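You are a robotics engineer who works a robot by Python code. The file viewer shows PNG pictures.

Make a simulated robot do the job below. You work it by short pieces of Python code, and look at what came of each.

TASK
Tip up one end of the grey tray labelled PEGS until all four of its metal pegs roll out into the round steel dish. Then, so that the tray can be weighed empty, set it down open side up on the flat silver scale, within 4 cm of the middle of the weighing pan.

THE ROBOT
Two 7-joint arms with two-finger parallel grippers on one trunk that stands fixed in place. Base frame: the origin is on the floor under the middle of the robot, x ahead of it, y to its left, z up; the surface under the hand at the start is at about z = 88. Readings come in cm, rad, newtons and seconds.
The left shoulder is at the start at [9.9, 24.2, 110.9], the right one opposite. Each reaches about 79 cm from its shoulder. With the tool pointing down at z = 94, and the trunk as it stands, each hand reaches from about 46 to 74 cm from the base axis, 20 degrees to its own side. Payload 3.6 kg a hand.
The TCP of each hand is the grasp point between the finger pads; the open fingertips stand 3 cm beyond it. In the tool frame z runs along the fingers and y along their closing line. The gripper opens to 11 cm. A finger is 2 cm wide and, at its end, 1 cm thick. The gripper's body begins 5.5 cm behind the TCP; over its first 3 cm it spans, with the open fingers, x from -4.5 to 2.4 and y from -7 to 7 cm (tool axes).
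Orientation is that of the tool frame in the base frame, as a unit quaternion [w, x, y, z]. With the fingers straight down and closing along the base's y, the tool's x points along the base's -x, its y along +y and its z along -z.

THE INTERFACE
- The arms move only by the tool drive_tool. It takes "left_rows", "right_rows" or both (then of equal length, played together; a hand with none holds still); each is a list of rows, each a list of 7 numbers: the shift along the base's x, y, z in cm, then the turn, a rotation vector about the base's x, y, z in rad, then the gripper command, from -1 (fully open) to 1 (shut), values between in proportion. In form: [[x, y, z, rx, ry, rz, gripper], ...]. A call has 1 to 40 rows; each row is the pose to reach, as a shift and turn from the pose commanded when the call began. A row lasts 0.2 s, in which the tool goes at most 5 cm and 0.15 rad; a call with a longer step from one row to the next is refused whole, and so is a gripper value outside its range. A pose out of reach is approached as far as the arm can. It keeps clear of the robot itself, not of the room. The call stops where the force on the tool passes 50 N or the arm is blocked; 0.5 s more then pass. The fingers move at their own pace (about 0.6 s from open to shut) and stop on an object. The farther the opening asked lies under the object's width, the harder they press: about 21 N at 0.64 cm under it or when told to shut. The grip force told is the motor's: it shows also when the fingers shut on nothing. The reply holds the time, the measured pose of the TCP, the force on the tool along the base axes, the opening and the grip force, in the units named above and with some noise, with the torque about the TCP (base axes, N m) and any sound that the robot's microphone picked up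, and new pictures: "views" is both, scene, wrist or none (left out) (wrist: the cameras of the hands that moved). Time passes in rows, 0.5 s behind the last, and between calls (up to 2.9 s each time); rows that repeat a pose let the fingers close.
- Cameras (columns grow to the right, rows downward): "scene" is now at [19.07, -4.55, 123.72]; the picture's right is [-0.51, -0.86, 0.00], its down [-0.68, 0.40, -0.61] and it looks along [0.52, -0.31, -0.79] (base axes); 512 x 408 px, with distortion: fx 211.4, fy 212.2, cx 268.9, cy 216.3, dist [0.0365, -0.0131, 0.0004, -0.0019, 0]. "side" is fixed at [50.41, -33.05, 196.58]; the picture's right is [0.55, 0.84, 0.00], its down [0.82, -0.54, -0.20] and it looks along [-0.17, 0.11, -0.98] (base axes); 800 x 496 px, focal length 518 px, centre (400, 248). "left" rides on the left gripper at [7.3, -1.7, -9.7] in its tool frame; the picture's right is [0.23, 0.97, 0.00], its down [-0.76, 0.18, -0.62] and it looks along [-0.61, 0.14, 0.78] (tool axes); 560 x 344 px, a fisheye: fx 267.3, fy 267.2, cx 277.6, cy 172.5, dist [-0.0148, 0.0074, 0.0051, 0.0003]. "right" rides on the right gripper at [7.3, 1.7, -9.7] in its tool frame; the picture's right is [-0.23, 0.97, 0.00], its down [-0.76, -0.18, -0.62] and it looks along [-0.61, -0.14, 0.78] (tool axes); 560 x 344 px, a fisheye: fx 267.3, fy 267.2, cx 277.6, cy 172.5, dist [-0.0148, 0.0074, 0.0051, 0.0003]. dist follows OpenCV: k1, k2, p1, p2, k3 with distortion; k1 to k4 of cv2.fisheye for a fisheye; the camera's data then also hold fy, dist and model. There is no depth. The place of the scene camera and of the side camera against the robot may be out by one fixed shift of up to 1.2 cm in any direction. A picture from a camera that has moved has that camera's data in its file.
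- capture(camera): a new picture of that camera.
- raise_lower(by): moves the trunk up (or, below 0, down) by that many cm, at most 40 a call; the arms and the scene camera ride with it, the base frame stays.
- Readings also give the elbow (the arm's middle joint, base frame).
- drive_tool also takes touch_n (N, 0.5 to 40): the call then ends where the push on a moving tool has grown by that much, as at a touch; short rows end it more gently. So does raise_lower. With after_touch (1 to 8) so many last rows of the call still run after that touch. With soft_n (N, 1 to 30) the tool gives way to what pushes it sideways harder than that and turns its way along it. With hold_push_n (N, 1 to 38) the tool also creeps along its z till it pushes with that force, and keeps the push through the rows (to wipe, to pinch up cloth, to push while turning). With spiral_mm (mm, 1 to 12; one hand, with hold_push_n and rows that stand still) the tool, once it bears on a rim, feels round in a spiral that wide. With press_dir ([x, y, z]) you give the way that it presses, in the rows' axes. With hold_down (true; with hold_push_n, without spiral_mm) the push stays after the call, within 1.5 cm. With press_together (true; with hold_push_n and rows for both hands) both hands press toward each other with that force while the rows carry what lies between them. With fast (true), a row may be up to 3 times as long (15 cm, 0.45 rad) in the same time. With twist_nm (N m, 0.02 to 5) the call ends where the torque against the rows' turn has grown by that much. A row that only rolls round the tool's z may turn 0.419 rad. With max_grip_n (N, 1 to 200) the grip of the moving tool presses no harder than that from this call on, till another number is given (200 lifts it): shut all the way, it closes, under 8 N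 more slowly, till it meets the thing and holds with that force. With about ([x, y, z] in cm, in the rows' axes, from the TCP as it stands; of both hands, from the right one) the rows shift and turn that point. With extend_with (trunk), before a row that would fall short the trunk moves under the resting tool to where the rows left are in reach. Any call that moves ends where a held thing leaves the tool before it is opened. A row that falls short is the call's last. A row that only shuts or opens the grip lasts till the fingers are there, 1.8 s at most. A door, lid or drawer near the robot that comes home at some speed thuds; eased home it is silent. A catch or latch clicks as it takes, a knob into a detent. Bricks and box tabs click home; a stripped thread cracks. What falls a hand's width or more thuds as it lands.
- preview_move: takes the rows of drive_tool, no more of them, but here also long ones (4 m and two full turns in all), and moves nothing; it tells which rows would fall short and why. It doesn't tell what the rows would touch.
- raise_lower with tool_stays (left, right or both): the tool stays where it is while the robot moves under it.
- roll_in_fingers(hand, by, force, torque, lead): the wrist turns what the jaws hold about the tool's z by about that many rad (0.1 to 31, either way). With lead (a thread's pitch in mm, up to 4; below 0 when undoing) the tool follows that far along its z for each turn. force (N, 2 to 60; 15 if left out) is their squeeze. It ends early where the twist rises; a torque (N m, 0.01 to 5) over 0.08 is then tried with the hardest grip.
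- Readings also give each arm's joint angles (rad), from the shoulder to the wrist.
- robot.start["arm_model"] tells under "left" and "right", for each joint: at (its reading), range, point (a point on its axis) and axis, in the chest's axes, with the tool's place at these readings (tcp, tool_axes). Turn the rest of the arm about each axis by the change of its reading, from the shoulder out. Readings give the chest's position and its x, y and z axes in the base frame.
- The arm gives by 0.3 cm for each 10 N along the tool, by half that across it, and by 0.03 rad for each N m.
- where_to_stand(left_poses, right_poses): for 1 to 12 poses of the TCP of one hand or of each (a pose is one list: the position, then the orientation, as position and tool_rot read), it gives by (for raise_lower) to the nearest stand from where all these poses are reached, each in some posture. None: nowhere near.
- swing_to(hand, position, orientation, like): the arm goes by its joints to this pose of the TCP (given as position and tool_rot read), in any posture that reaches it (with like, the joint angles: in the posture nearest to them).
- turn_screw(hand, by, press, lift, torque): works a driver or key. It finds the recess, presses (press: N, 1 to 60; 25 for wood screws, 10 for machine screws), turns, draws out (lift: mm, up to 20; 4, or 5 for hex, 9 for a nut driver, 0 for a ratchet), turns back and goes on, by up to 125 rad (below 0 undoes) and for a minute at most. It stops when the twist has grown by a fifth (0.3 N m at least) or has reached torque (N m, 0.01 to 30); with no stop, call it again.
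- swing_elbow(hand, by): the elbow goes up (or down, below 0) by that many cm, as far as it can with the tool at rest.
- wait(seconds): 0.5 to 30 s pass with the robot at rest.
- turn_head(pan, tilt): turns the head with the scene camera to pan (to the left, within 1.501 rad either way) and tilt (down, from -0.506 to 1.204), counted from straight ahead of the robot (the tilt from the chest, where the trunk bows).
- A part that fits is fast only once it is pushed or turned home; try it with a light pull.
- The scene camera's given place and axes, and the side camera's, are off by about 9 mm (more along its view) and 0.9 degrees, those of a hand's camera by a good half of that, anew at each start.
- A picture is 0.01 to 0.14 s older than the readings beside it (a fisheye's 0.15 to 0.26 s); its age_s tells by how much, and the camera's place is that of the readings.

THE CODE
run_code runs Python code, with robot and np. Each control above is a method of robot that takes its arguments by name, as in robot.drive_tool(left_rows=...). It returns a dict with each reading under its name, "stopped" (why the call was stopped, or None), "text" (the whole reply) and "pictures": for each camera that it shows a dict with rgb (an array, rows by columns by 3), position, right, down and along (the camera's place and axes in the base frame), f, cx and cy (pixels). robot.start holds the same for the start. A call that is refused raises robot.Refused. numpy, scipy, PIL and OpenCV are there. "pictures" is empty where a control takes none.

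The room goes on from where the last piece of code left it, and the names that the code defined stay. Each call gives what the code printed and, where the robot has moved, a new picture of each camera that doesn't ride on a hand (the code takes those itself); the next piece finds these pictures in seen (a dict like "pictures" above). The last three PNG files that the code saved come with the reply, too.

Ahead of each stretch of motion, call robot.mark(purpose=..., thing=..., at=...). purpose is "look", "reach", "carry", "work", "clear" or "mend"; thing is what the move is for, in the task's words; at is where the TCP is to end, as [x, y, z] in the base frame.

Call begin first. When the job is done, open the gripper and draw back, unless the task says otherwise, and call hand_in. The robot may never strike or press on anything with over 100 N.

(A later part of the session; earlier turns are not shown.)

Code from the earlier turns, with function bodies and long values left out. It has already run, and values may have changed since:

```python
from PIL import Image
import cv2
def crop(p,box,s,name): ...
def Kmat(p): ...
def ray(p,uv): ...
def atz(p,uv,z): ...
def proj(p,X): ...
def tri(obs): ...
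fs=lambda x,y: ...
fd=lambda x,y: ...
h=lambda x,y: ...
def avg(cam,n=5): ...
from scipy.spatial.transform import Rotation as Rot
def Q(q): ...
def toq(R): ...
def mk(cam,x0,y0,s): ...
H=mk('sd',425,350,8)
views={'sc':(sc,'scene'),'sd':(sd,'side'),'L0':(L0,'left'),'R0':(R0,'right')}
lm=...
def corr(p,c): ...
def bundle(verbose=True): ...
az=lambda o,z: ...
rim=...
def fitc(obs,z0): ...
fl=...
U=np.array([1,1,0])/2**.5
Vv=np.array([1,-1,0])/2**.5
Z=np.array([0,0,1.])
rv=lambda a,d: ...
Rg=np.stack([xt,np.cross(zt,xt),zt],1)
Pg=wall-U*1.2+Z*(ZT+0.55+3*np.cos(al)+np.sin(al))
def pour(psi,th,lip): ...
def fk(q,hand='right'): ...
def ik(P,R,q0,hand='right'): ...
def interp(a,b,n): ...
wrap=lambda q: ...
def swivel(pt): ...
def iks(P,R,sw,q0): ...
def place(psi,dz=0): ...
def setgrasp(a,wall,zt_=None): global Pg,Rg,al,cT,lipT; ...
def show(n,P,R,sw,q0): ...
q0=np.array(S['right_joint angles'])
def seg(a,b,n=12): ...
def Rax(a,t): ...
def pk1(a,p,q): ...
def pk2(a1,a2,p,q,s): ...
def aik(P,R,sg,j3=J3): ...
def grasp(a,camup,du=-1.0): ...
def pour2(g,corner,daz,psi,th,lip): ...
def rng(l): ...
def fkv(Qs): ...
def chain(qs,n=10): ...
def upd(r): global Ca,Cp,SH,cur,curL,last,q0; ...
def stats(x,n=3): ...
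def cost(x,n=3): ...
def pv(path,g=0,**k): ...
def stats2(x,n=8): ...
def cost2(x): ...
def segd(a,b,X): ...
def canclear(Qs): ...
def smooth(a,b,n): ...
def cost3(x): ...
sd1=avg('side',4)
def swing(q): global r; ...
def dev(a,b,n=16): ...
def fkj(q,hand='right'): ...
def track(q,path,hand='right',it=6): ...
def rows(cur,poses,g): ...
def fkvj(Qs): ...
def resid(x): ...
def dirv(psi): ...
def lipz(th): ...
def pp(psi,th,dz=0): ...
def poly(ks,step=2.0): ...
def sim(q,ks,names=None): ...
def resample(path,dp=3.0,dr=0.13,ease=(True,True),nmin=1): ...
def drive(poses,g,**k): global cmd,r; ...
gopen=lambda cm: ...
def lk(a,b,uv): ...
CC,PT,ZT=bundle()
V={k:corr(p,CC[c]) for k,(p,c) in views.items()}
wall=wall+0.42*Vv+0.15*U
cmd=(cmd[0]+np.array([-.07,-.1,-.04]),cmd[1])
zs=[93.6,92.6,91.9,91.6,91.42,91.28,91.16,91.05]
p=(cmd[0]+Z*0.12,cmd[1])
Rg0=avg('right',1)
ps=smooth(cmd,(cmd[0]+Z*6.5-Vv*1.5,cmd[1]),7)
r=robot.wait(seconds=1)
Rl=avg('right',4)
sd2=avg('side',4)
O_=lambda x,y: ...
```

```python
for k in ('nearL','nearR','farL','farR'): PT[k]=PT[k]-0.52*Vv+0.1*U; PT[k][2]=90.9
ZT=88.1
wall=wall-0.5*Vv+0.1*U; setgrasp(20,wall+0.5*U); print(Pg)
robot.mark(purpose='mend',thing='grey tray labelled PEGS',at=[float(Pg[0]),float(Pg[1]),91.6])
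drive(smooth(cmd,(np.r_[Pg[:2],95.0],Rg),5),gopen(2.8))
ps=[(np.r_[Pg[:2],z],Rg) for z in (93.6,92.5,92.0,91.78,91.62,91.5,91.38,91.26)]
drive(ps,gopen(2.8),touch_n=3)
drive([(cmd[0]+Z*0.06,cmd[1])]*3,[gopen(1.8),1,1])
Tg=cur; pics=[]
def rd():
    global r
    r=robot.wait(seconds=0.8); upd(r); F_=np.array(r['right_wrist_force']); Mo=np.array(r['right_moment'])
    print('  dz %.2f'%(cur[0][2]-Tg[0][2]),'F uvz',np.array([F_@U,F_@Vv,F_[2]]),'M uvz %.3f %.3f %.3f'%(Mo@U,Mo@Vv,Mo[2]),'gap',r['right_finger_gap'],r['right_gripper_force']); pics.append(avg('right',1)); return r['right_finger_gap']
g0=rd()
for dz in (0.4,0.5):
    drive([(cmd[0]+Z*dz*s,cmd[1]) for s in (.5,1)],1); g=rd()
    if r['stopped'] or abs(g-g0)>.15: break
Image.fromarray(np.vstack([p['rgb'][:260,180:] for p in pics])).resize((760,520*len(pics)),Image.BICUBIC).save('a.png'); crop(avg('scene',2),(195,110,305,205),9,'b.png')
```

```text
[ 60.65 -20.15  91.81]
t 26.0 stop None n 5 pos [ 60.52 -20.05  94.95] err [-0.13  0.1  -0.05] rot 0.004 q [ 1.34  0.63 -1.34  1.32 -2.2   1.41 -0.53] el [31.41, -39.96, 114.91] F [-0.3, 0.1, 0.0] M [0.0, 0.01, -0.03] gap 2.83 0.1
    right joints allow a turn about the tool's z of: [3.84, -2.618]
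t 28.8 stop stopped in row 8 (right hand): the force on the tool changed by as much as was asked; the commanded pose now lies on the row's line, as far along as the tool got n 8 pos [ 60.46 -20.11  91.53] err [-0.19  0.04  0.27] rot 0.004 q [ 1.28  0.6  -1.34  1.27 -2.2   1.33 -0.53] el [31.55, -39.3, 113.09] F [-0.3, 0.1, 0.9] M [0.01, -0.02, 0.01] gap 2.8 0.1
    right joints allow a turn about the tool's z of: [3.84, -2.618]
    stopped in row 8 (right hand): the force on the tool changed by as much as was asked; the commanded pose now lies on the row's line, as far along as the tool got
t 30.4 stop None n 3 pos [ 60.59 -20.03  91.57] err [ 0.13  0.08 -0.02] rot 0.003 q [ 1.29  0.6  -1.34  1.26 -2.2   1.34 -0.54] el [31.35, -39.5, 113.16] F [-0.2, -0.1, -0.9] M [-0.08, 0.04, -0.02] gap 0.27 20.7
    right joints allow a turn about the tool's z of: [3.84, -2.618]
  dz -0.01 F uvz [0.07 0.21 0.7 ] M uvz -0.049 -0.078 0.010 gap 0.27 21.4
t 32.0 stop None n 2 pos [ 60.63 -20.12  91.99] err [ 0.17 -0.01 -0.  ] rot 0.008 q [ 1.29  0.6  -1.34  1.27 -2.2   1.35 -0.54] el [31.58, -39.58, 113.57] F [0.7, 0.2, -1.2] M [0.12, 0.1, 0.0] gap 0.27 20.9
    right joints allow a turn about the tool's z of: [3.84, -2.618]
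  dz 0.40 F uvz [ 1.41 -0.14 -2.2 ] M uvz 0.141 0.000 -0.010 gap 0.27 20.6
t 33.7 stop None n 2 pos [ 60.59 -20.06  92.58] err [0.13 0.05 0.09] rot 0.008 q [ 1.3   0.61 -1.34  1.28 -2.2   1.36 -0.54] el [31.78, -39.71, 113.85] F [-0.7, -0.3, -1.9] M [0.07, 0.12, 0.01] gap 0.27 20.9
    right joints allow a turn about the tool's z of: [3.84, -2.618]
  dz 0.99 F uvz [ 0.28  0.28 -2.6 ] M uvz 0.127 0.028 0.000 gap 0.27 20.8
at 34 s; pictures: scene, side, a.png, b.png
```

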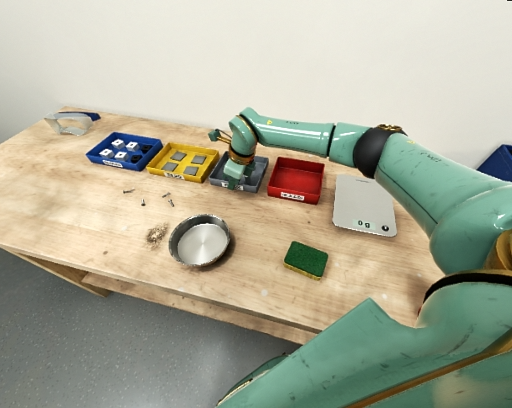

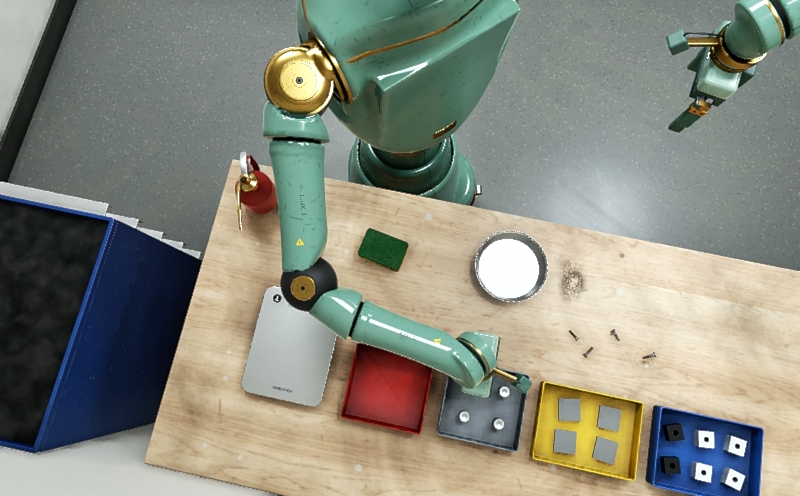

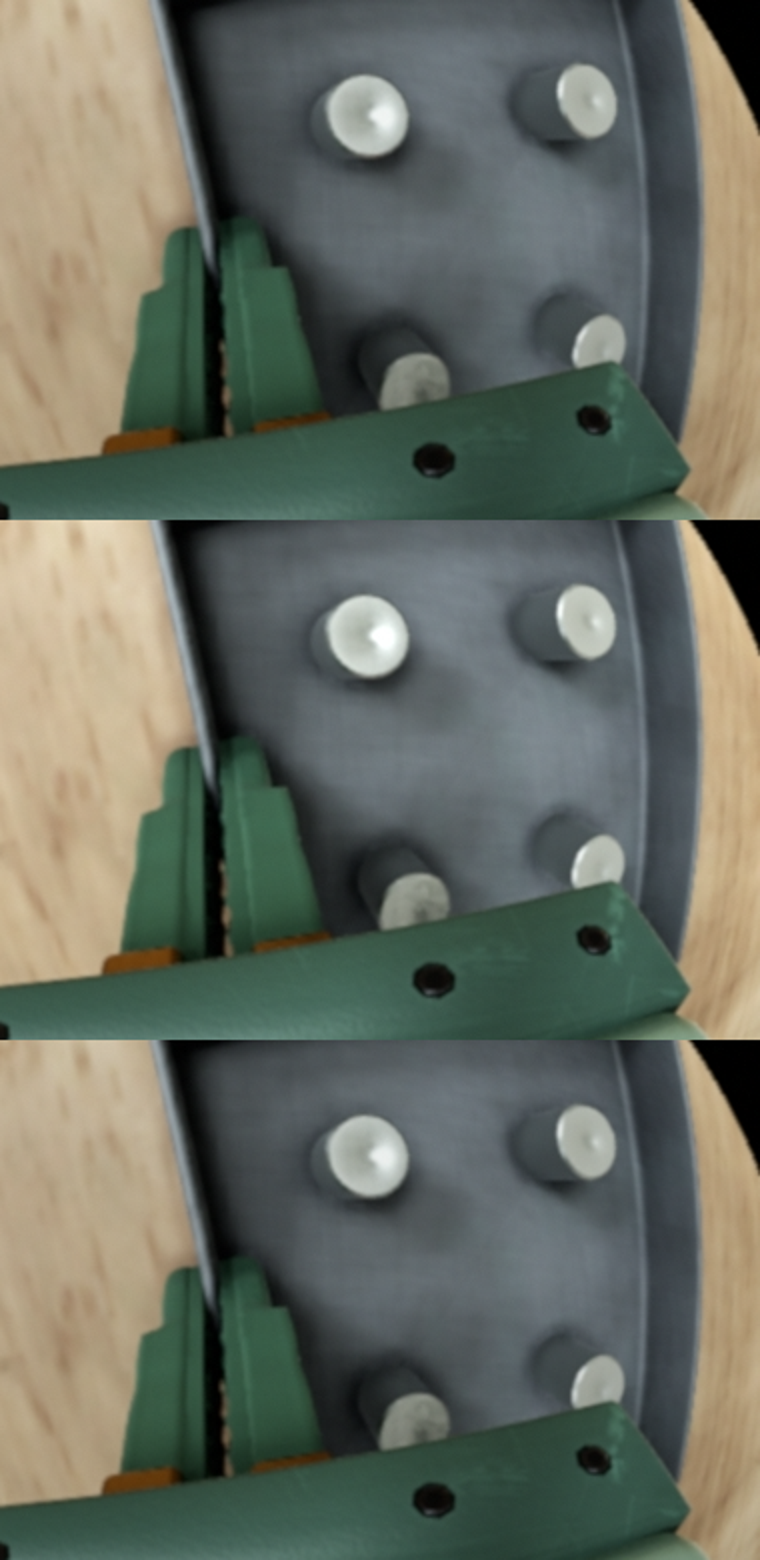

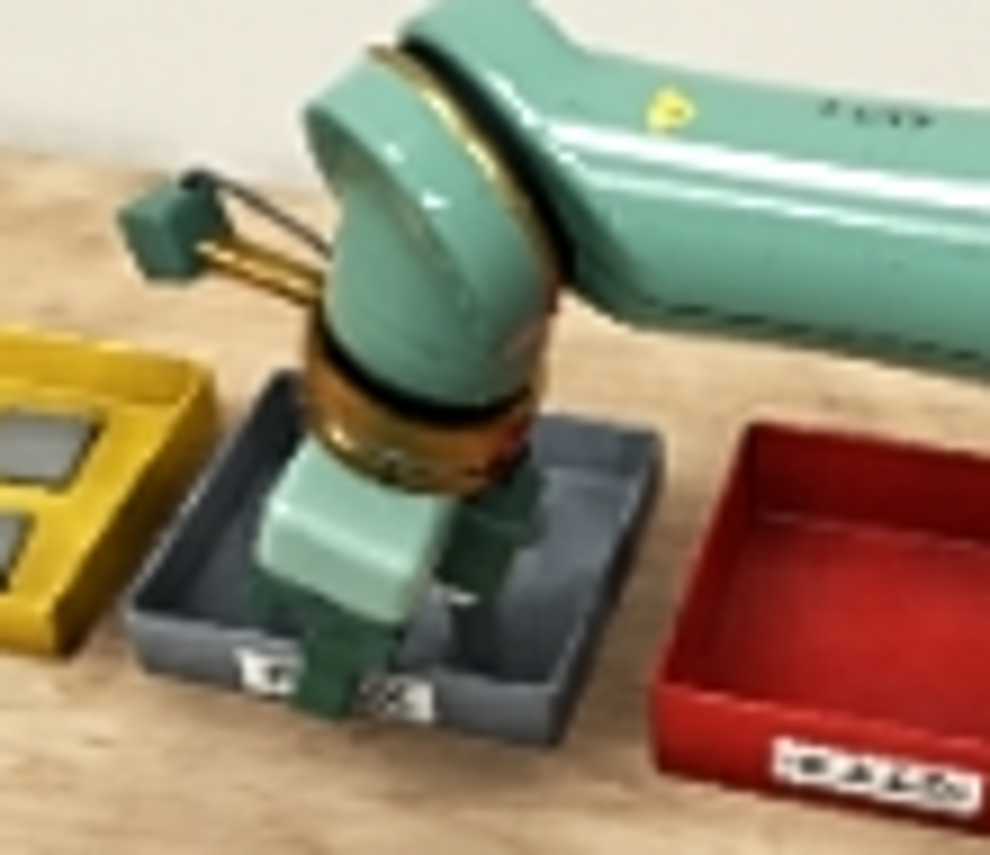

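```python
r=robot.wait(seconds=2); upd(r); F_=np.array(r['right_wrist_force']); Mo=np.array(r['right_moment']); print(F_,Mo@U,Mo@Vv,r['right_finger_gap'])
Rh=avg('right',3)
fp=[(363,58),(473,50),(480,170),(387,190),(530,120),(275,85)]
for p in pics[1:]+[Rh]: print((lk(pics[0],p,fp)-fp).ravel())
# tray and hand points in the tool frame
Pg,Rg=Tg[0].copy(),Rg
wc=np.r_[(Pg+0.5*U)[:2],0]
tp=lambda u,v,z:Rg.T@(wc+u*U+v*Vv+Z*z-Pg)
print('farL from grip',(PT['farL']-wc)@U,(PT['farL']-wc)@Vv)
lipT=tp(7.8,14.6,90.9); cT=tp(0,7.3,88.1)
e=np.linspace(0,1,32)
trayP=np.array([tp(-7.95+15.9*a,-.15+14.9*b,z) for a in e for b in e for z in ((88.1,89.5,90.9) if (a in (0,1) or b in (0,1)) else (88.1,))])
V={k:corr(p,CC[c]) for k,(p,c) in views.items()}
print('rim',fitc(rim,92),'floor',fitc(fl,88))
DC=np.array([46.72,-4.48,0]); ZR=92.05
handS=[((x,y,z),0.3) for x in (-4.5,2.4) for y in (-7,0,7) for z in (-5.5,-10.5)]+[((8.3,1.9,-11),2.6),((0,0,-13),4.6),((0,0,-19),5.5)]
def clr(P,R):
    X=P+trayP@R.T; rr=np.linalg.norm(X[:,:2]-DC[:2],axis=1); d=np.hypot(rr-7.4,X[:,2]-ZR).min()
    H_=np.array([np.r_[P+R@np.array(c),rad] for c,rad in handS]); low=H_[:,2]-H_[:,3]
    return 'rim %.1f traylow %.1f body %.1f cam %.1f wrist %.1f'%(d,X[:,2].min(),low[:-3].min(),low[-3],low[-1]),H_[-3,:2].round(0),H_[-1,:2].round(0)
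def lipz(th): return np.interp(th,[0,15,30,45,60,80,115,125,135,150],[95.9,94.9,94.2,93.8,93.4,93.0,93.0,95,98.5,105])
psf=lambda th:np.interp(th,[0,35,50,90,110],[55,55,35,-55,-80])
ths=[0,15,30,45,60,75,90,105,115,125,135,150]
for t in ths: print(t,*clr(*pp(psf(t),t)))
sim(q0,[cur,(cur[0]+Z*4-Vv*6,Rg)]+[pp(psf(t),t) for t in ths],['lift']+ths)
```

```text
[-0.9  0.4 -1.8] 0.18384776310850234 -0.028284271247461898 0.27
[ -0.78  -0.25  -0.09   1.18  -0.46   0.05  -0.07   0.24  -3.96 -55.52   3.56  15.28]
[ 0.42  0.24 -0.53  0.66 -0.65  0.12 -0.37  0.27 -0.75  0.8  -0.25 -1.39]
[-0.23  0.02 -0.3   1.15 -0.59  0.1  -0.32  0.37 -1.26 -9.14  2.9  12.21]
farL from grip 7.753087648005172 14.820494838089184
rim (array([46.76, -4.49, 91.75,  7.49]), np.float64(0.29066437541355317)) floor (array([46.81, -4.47, 89.  ,  6.35]), np.float64(0.08622047836964786))
0 rim 1.1 traylow 93.1 body 99.9 cam 107.1 wrist 108.9 [ 34. -13.] [ 34. -23.]
15 rim 1.1 traylow 92.1 body 102.8 cam 108.8 wrist 112.7 [36. -9.] [ 37. -19.]
30 rim 1.4 traylow 91.7 body 105.2 cam 109.6 wrist 115.1 [39. -6.] [ 41. -13.]
45 rim 1.9 traylow 91.7 body 106.0 cam 109.5 wrist 116.1 [42. -0.] [44. -7.]
60 rim 2.3 traylow 91.8 body 105.9 cam 108.1 wrist 115.2 [49.  2.] [50. -4.]
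75 rim 2.6 traylow 92.2 body 105.1 cam 105.7 wrist 112.5 [57. -2.] [56. -8.]
90 rim 2.7 traylow 92.8 body 103.7 cam 102.4 wrist 108.3 [ 58. -11.] [ 56. -18.]
105 rim 3.0 traylow 92.8 body 101.5 cam 98.4 wrist 102.8 [ 56. -17.] [ 53. -25.]
115 rim 3.4 traylow 92.8 body 98.9 cam 95.4 wrist 98.5 [ 55. -19.] [ 51. -28.]
125 rim 5.3 traylow 94.8 body 98.2 cam 94.3 wrist 95.9 [ 55. -19.] [ 51. -29.]
135 rim 8.2 traylow 98.3 body 98.8 cam 94.6 wrist 94.6 [ 55. -19.] [ 51. -30.]
150 rim 13.9 traylow 104.9 body 101.0 cam 96.4 wrist 93.9 [ 55. -19.] [ 51. -29.]
   lift [ 1.35  0.65 -1.36  1.56 -2.29  1.46 -0.32] err 0.000 mg 0.58 el [ 31. -41. 115.] can 14 tcp [ 56. -16.  97.]
   0 [ 1.29  1.05 -1.47  2.33 -2.12  1.44 -0.92] err 0.000 mg 0.18 el [ 23. -50. 117.] can 8 tcp [ 33. -17.  97.]
   15 [ 1.48  0.87 -1.52  2.23 -2.06  1.79 -0.93] err 0.000 mg 0.20 el [ 28. -46. 119.] can 9 tcp [ 33. -16. 100.]
   30 [ 1.64  0.66 -1.6   2.04 -1.99  2.07 -0.99] err 0.000 mg 0.33 el [ 32. -41. 122.] can 13 tcp [ 34. -15. 103.]
   45 [ 1.67  0.43 -1.6   1.8  -1.88  2.26 -0.81] err 0.000 mg 0.52 el [ 35. -35. 123.] can 18 tcp [ 34. -10. 106.]
   60 [ 1.54  0.26 -1.45  1.45 -1.74  2.3  -0.39] err 0.000 mg 0.56 el [ 37. -29. 119.] can 21 tcp [ 36.  -2. 108.]
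   75 [ 1.37  0.22 -1.18  1.18 -1.61  2.1   0.08] err 0.000 mg 0.58 el [ 36. -28. 115.] can 21 tcp [ 43.   2. 109.]
   90 [ 1.1   0.36 -0.84  1.3  -1.49  1.64  0.59] err 0.000 mg 0.64 el [ 32. -33. 108.] can 17 tcp [ 50.  -1. 109.]
   105 [ 0.81  0.44 -0.58  1.45 -1.36  1.36  0.73] err 0.000 mg 0.78 el [ 26. -36. 103.] can 13 tcp [ 52.  -6. 108.]
   115 [ 0.66  0.44 -0.45  1.45 -1.24  1.31  0.66] err 0.000 mg 0.84 el [ 23. -36. 100.] can 13 tcp [ 52.  -9. 107.]
   125 [ 0.63  0.4  -0.38  1.37 -1.14  1.4   0.55] err 0.000 mg 0.80 el [ 23. -35.  99.] can 13 tcp [ 52. -11. 108.]
   135 [ 0.61  0.36 -0.31  1.32 -1.04  1.46  0.52] err 0.000 mg 0.76 el [ 22. -34.  98.] can 13 tcp [ 53. -13. 109.]
   150 [ 0.58  0.27 -0.21  1.31 -0.9   1.48  0.54] err 0.000 mg 0.68 el [ 22. -32.  97.] can 14 tcp [ 53. -16. 113.]
at 36 s; pictures: scene, side
```

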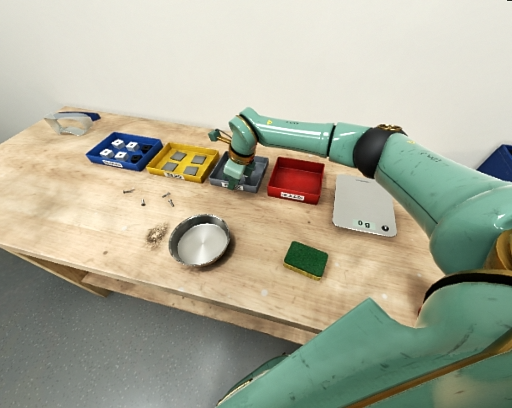

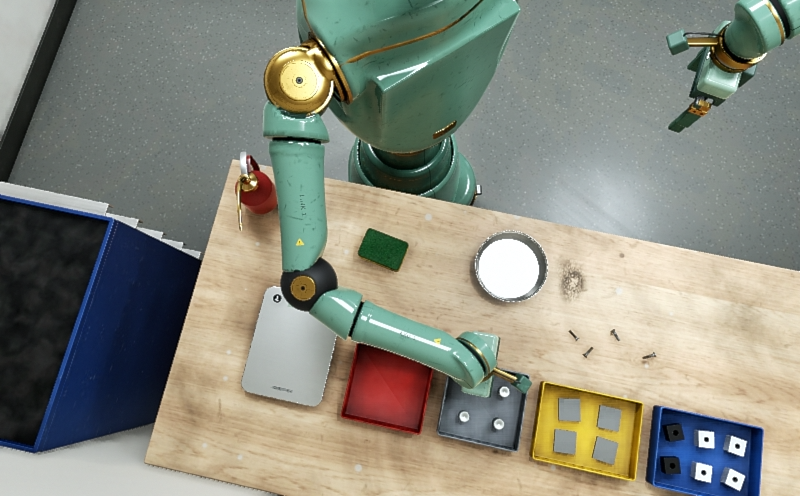

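```python
psf=lambda th:np.interp(th,[0,35,50,90,110],[48,48,32,-55,-80])
tgt=pp(48,10,0.3)
def blend(a,b,s): return (a[0]+(b[0]-a[0])*s,Rot.from_rotvec(Rot.from_matrix(b[1]@a[1].T).as_rotvec()*s).as_matrix()@a[1])
ss=lambda x:(1-np.cos(np.pi*np.clip(x,0,1)))/2
path=[]
for i in range(1,29):
    P,R=blend(cmd,tgt,ss((i-6)/22)); P=P.copy()
    P[2]=cmd[0][2]+(97.3-cmd[0][2])*ss(i/9)+(tgt[0][2]-97.3)*ss((i-6)/22)+1.0*np.sin(np.pi*np.clip((i-6)/22,0,1))
    path.append((P,R))
for p in path[5::3]: print(p[0],clr(*p)[0])
T=track(q0,path); print(T[-1],canclear(T[:,:7]).min(),pv(path,1))
robot.mark(purpose='carry',thing='grey tray labelled PEGS',at=[float(x) for x in tgt[0]])
drive(path,1)
def look(box=(140,130,320,290)):
    crop(avg('right',1),(0,0,560,344),2.2,'a.png'); crop(avg('scene',2),box,6,'b.png'); crop(avg('side',2),(380,170,600,370),5,'c.png')
look()
```

```text
[ 60.46 -20.11  96.1 ] rim 13.2 traylow 92.6 body 99.4 cam 106.7 wrist 108.5
[ 59.15 -19.87  97.79] rim 12.2 traylow 94.2 body 101.2 cam 108.3 wrist 110.2
[ 55.46 -19.18  98.35] rim 8.6 traylow 94.5 body 101.8 cam 108.8 wrist 110.9
[ 50.05 -18.18  98.87] rim 3.5 traylow 94.5 body 102.3 cam 109.1 wrist 111.6
[ 43.91 -17.05  99.26] rim 2.8 traylow 94.3 body 102.7 cam 109.3 wrist 112.1
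[ 38.14 -15.98  99.45] rim 1.9 traylow 93.9 body 102.8 cam 109.3 wrist 112.3
[ 33.78 -15.18  99.41] rim 1.8 traylow 93.4 body 102.6 cam 109.1 wrist 112.3
[ 31.63 -14.78  99.14] rim 1.5 traylow 92.9 body 102.3 cam 108.8 wrist 112.0
[  1.4    0.91  -1.48   2.33  -2.13   1.68  -0.7    0.    26.71 -46.92 117.28] 10.707132861761881 every row is in reach
t 42.4 stop None n 28 pos [ 31.64 -14.88  99.01] err [ 0.16 -0.13  0.01] rot 0.006 q [ 1.4   0.91 -1.48  2.33 -2.12  1.67 -0.7 ] el [26.9, -47.13, 117.49] F [0.5, 0.4, -1.8] M [-0.03, 0.14, -0.02] gap 0.27 21.0
    right joints allow a turn about the tool's z of: [4.189, -2.443]
at 42 s; pictures: scene, side, a.png, b.png, c.png
```

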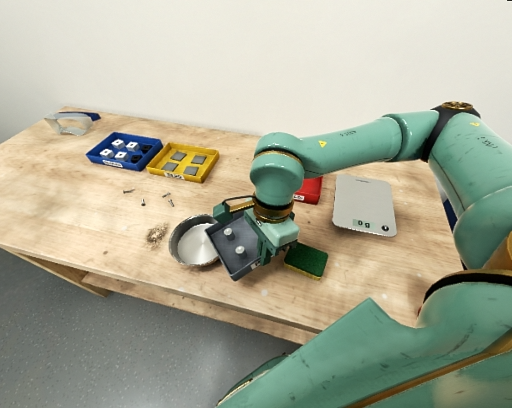

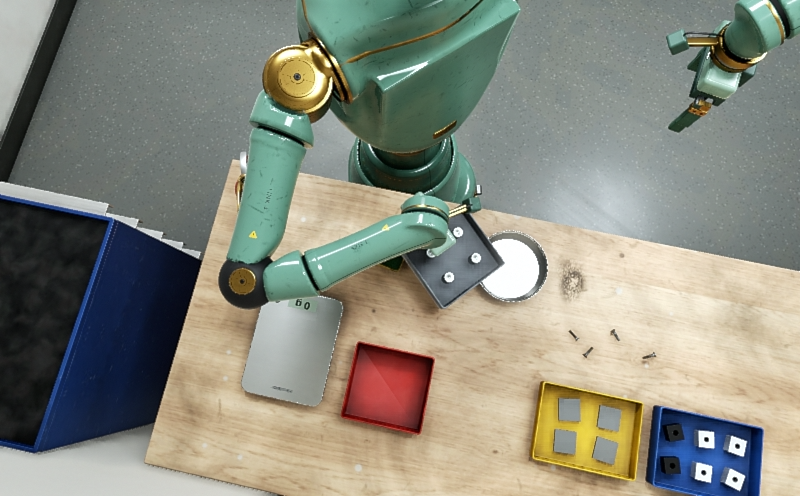

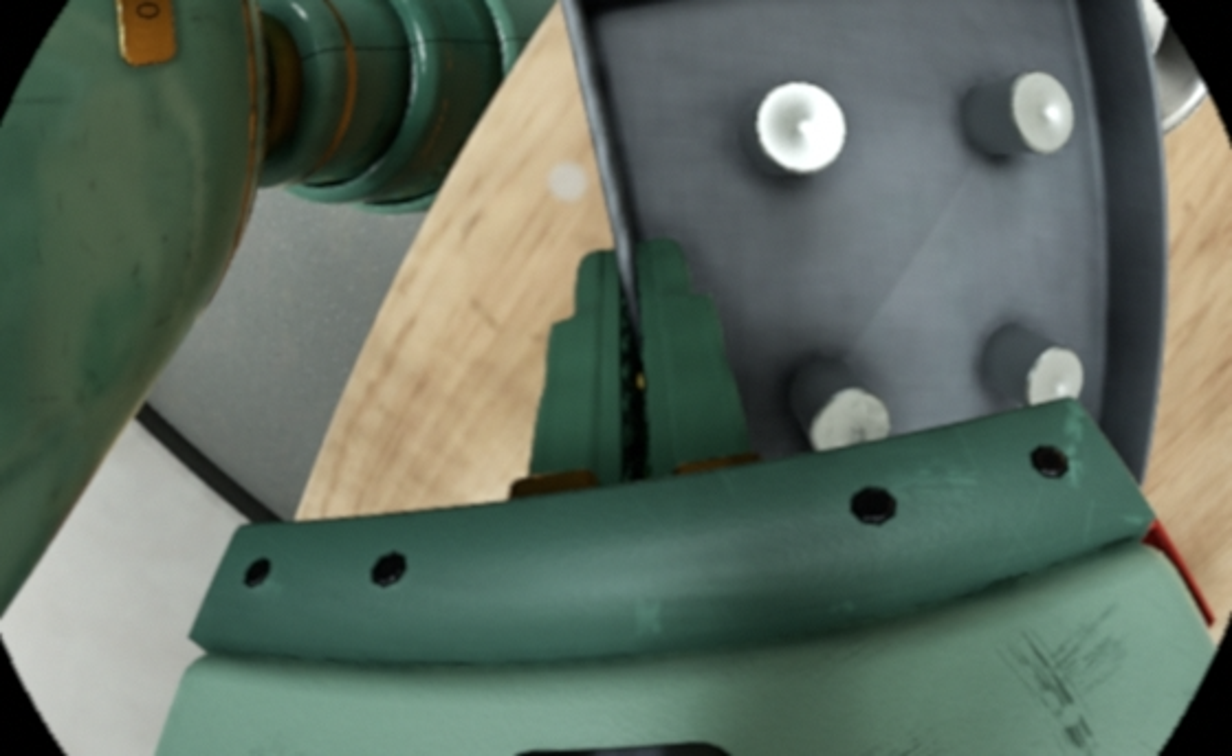

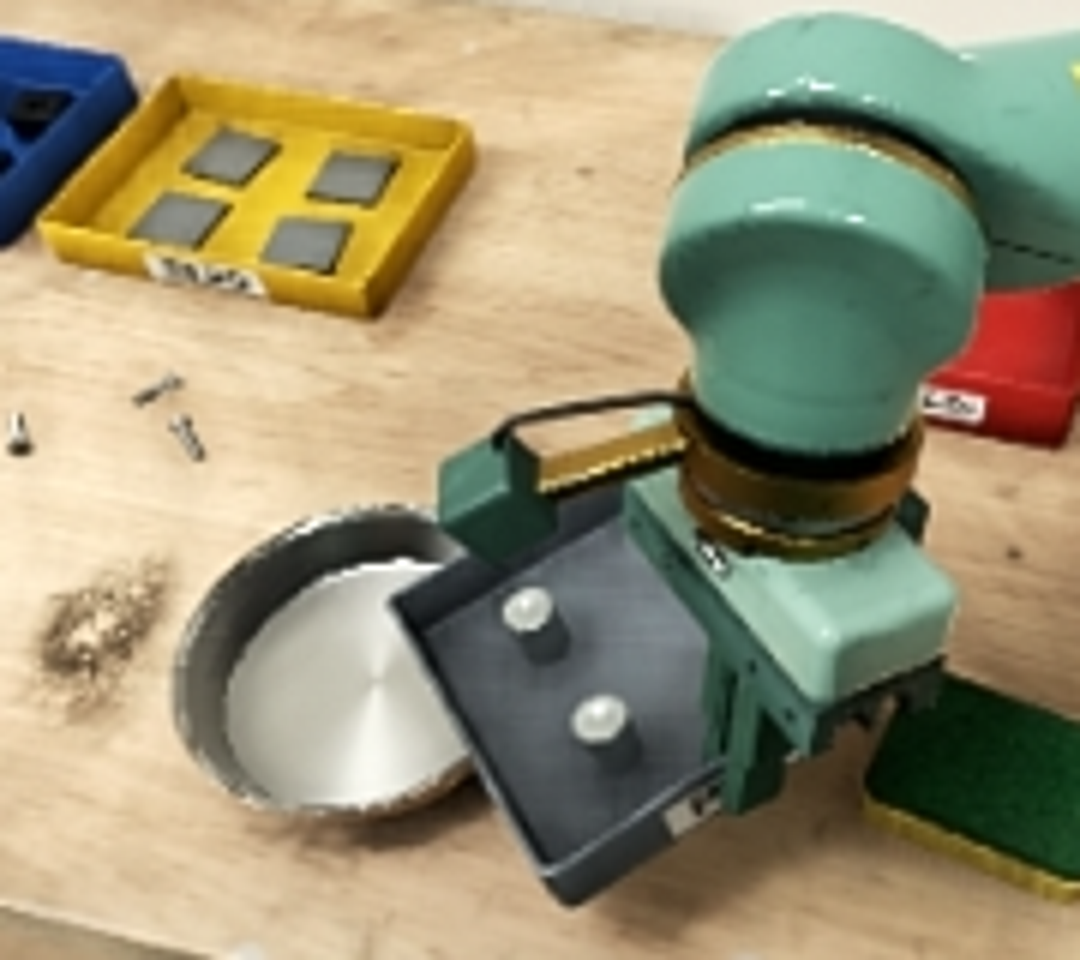

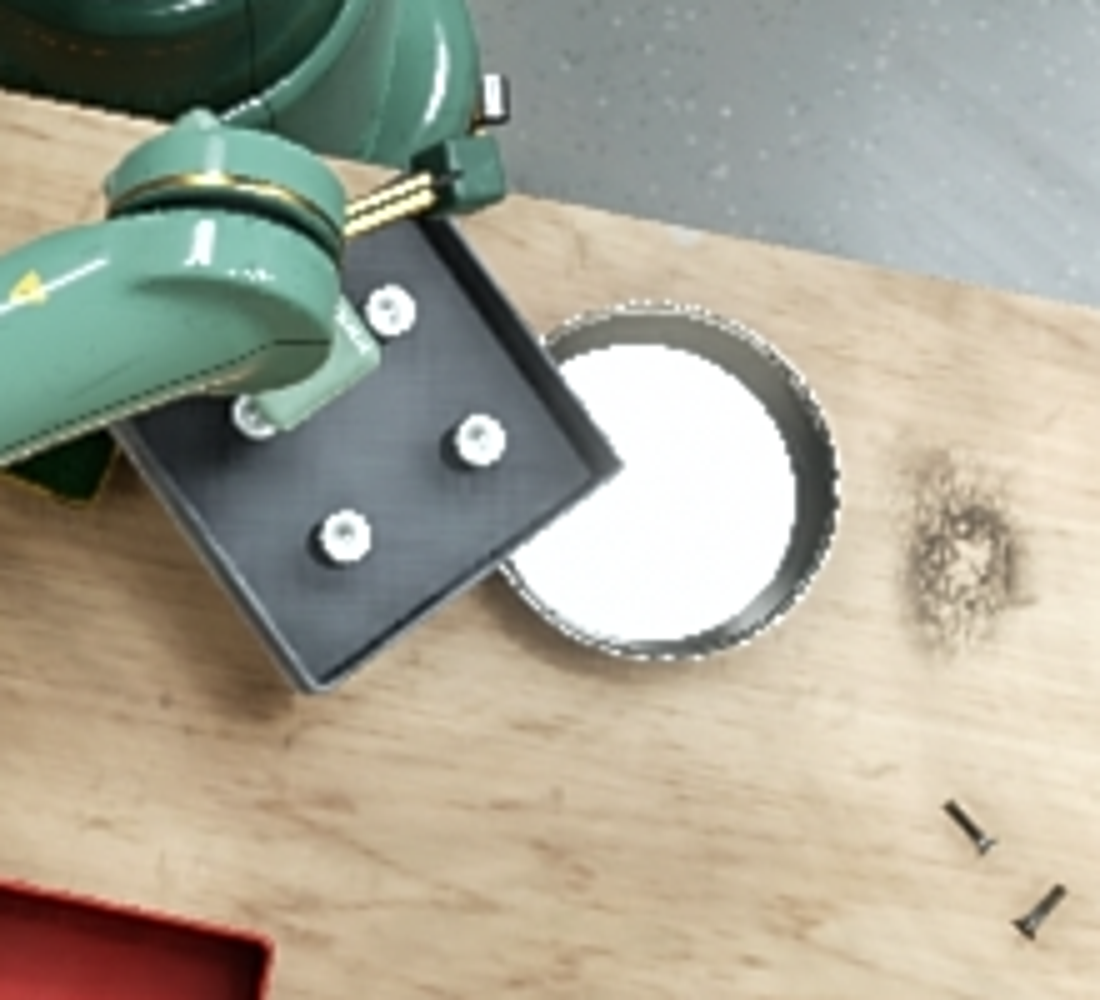

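```python
scn=corr(seen['scene'],CC['scene']); sdn=corr(seen['side'],CC['side'])
print('lip seen',tri([(scn,(140+390/6-.5,130+601/6-.5)),(sdn,(380+621/5-.5,170+466/5-.5))]),'model',cur[0]+cur[1]@lipT)
print('dish seen',tri([(scn,(140+375/6-.5,130+686/6-.5)),(sdn,lm['dishc'][1][1][1])]))
def pp(psi,th,dz=0): return pour(psi,th,DC+np.interp(th,[10,22,50,95],[-2,0,0,-1.5])*dirv(psi)+Z*(lipz(th)+dz))
psf=lambda th:np.interp(th,[0,45,55,90,110],[48,48,30,-55,-80])
ths=np.r_[11,13,15.5,np.linspace(18,48,19),49,49.5]
path=[pp(psf(t),t,np.interp(t,[10,20],[.3,.3])) for t in ths]
for t,p in list(zip(ths,path))[::4]: print(t,clr(*p)[0])
robot.mark(purpose='work',thing='grey tray labelled PEGS, tipped over the round steel dish',at=[float(x) for x in pp(-80,120)[0]])
drive(path,1)
look()
```

```text
lip seen (array([45.69, -6.3 , 95.29]), [0.03, 0.03]) model [45.57 -6.16 95.51]
dish seen (array([46.84, -4.35, 88.63]), [0.01, 0.01])
11.0 rim 1.4 traylow 92.7 body 102.4 cam 108.7 wrist 112.1
19.666666666666668 rim 1.8 traylow 92.3 body 104.0 cam 109.5 wrist 113.9
26.333333333333336 rim 2.1 traylow 92.1 body 105.1 cam 109.8 wrist 115.0
33.0 rim 2.4 traylow 92.0 body 105.7 cam 110.0 wrist 115.8
39.66666666666667 rim 2.7 traylow 92.0 body 106.1 cam 110.0 wrist 116.3
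46.333333333333336 rim 3.1 traylow 92.0 body 106.3 cam 109.7 wrist 116.4
t 47.5 stop None n 24 pos [ 36.39  -7.48 106.79] err [0.2  0.   0.06] rot 0.003 q [ 1.73  0.31 -1.67  1.6  -1.82  2.32 -0.89] el [36.3, -31.2, 124.39] F [-0.1, -0.7, -2.6] M [0.05, 0.14, 0.02] gap 0.27 20.8
    right joints allow a turn about the tool's z of: [4.189, -2.094]
at 48 s; pictures: scene, side, a.png, b.png, c.png
```

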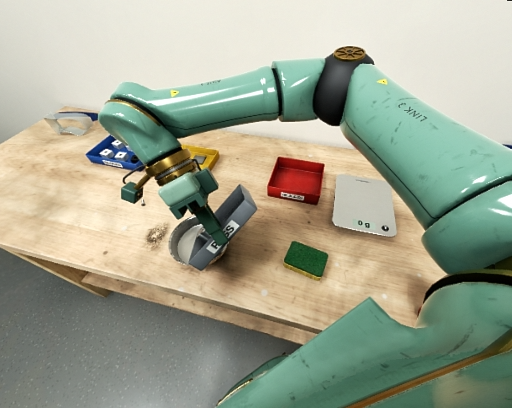

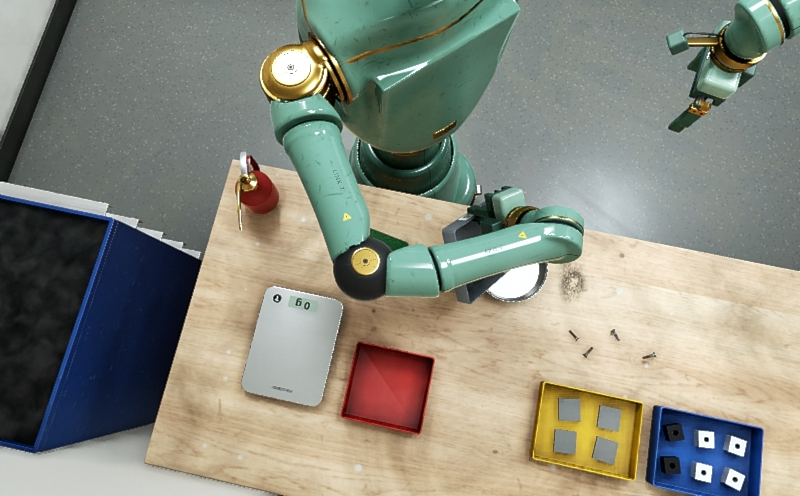

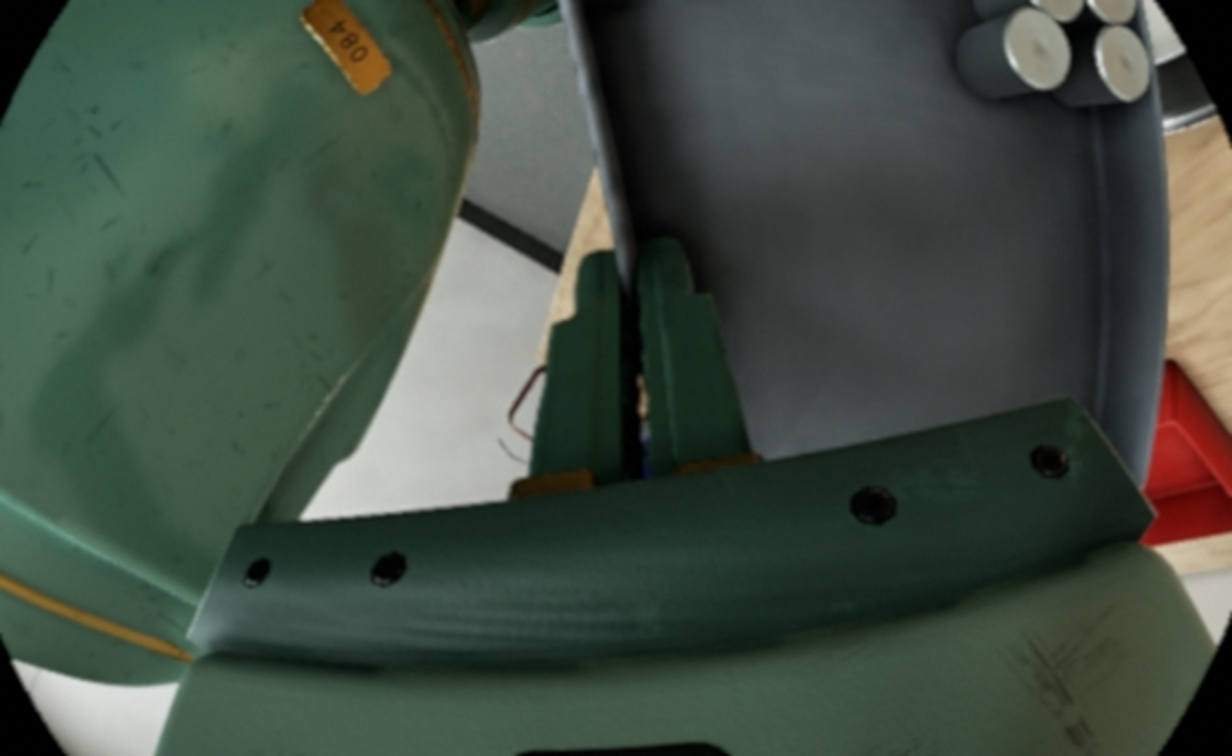

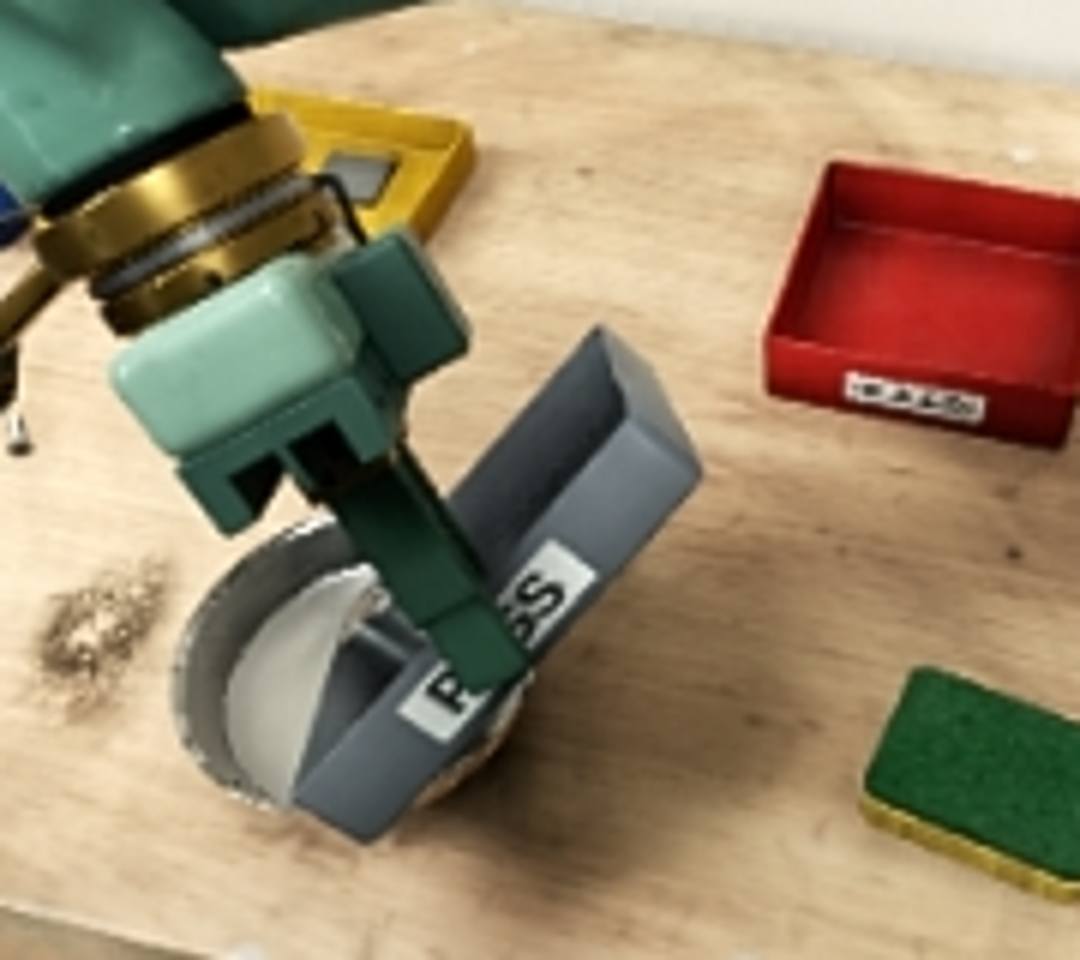

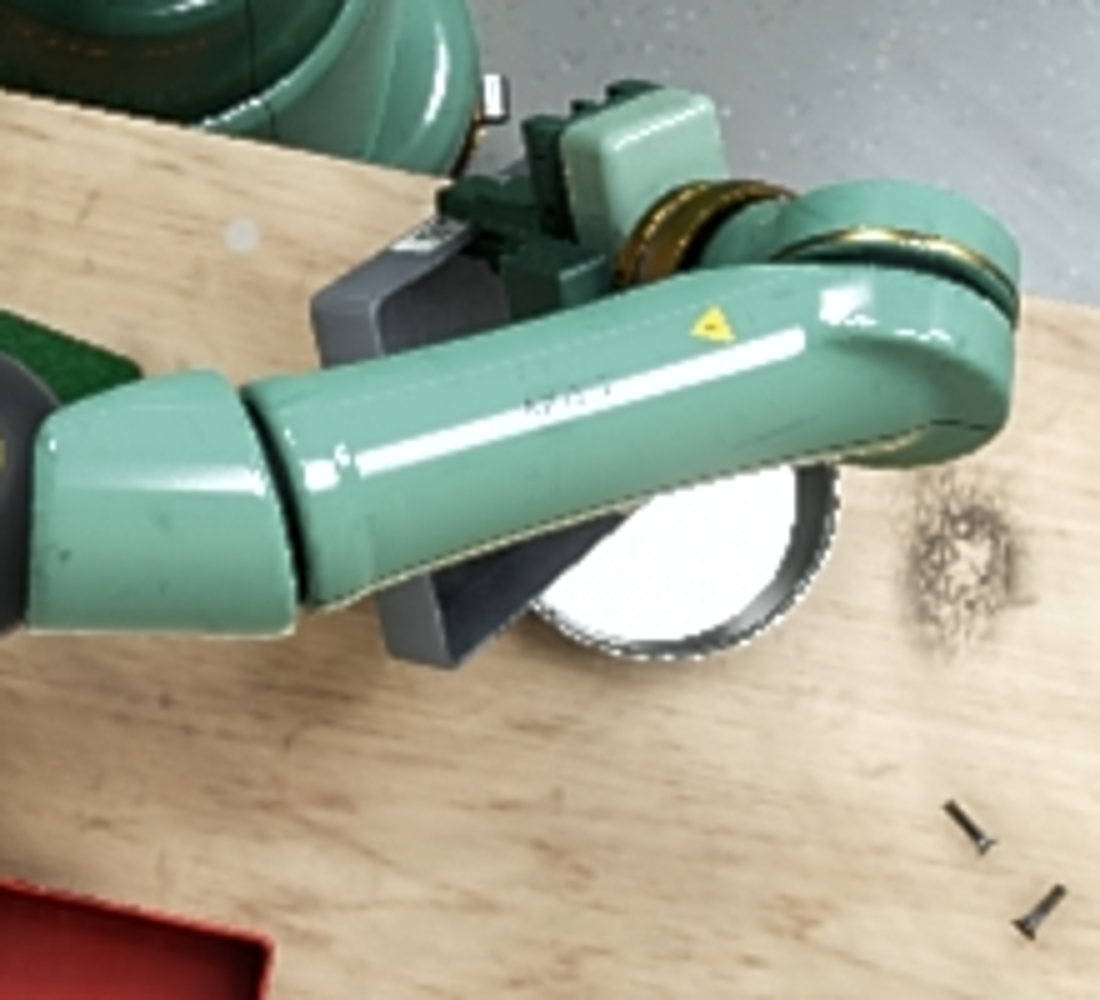

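```python
def lipz(th): return np.interp(th,[0,15,30,49.5,60,80,122,127,135,150],[95.9,94.9,94.2,93.98,93.5,92.9,92.8,93.5,97,104])
from scipy.interpolate import PchipInterpolator as Pc
psf=Pc([49.5,57,75,92,110,122,150],[39.9,22,-24,-58,-78,-82,-82])
ths=Pc([0,2,5,22,30,36],[49.5,51,56,95,112,121])(np.arange(1,37))
path=[pp(float(psf(t)),t) for t in ths]
for t,p in list(zip(ths,path))[::5]: print(round(t),*clr(*p))
T=track(q0,path); print(T[-1],canclear(T[:,:7]).min()); txt=pv(path,1); print(txt)
if txt.startswith('every'):
    robot.mark(purpose='work',thing='grey tray labelled PEGS, tipped over the round steel dish',at=[float(x) for x in path[-1][0]])
    drive(path,1); look((140,120,330,290))
```

```text
50 rim 3.2 traylow 92.0 body 106.3 cam 109.4 wrist 116.3 [45.  2.] [47. -4.]
58 rim 3.3 traylow 91.9 body 106.1 cam 108.5 wrist 115.5 [50.  3.] [51. -3.]
69 rim 3.5 traylow 92.0 body 105.6 cam 106.8 wrist 113.8 [55.  0.] [56. -6.]
81 rim 3.5 traylow 92.2 body 104.5 cam 104.3 wrist 110.9 [59. -6.] [ 58. -13.]
93 rim 3.3 traylow 92.7 body 103.2 cam 101.6 wrist 107.2 [ 59. -13.] [ 56. -20.]
104 rim 3.4 traylow 92.6 body 101.6 cam 98.5 wrist 103.1 [ 57. -17.] [ 53. -25.]
114 rim 3.7 traylow 92.6 body 99.1 cam 95.6 wrist 98.9 [ 55. -19.] [ 51. -28.]
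121 rim 3.9 traylow 92.6 body 97.1 cam 93.4 wrist 95.6 [ 55. -20.] [ 50. -29.]
[  0.62   0.46  -0.45   1.41  -1.09   1.32   0.54   0.    22.18 -36.84  99.41] 11.78990699052201
every row is in reach
t 55.2 stop None n 36 pos [ 52.4  -11.31 106.42] err [ 0.23 -0.11  0.08] rot 0.006 q [ 0.62  0.44 -0.42  1.4  -1.12  1.33  0.56] el [22.4, -36.51, 99.26] F [-1.4, 0.8, -1.6] M [-0.04, -0.06, -0.01] gap 0.27 20.7
    right joints allow a turn about the tool's z of: [3.665, -3.491]
at 56 s; pictures: scene, side, a.png, b.png, c.png
```

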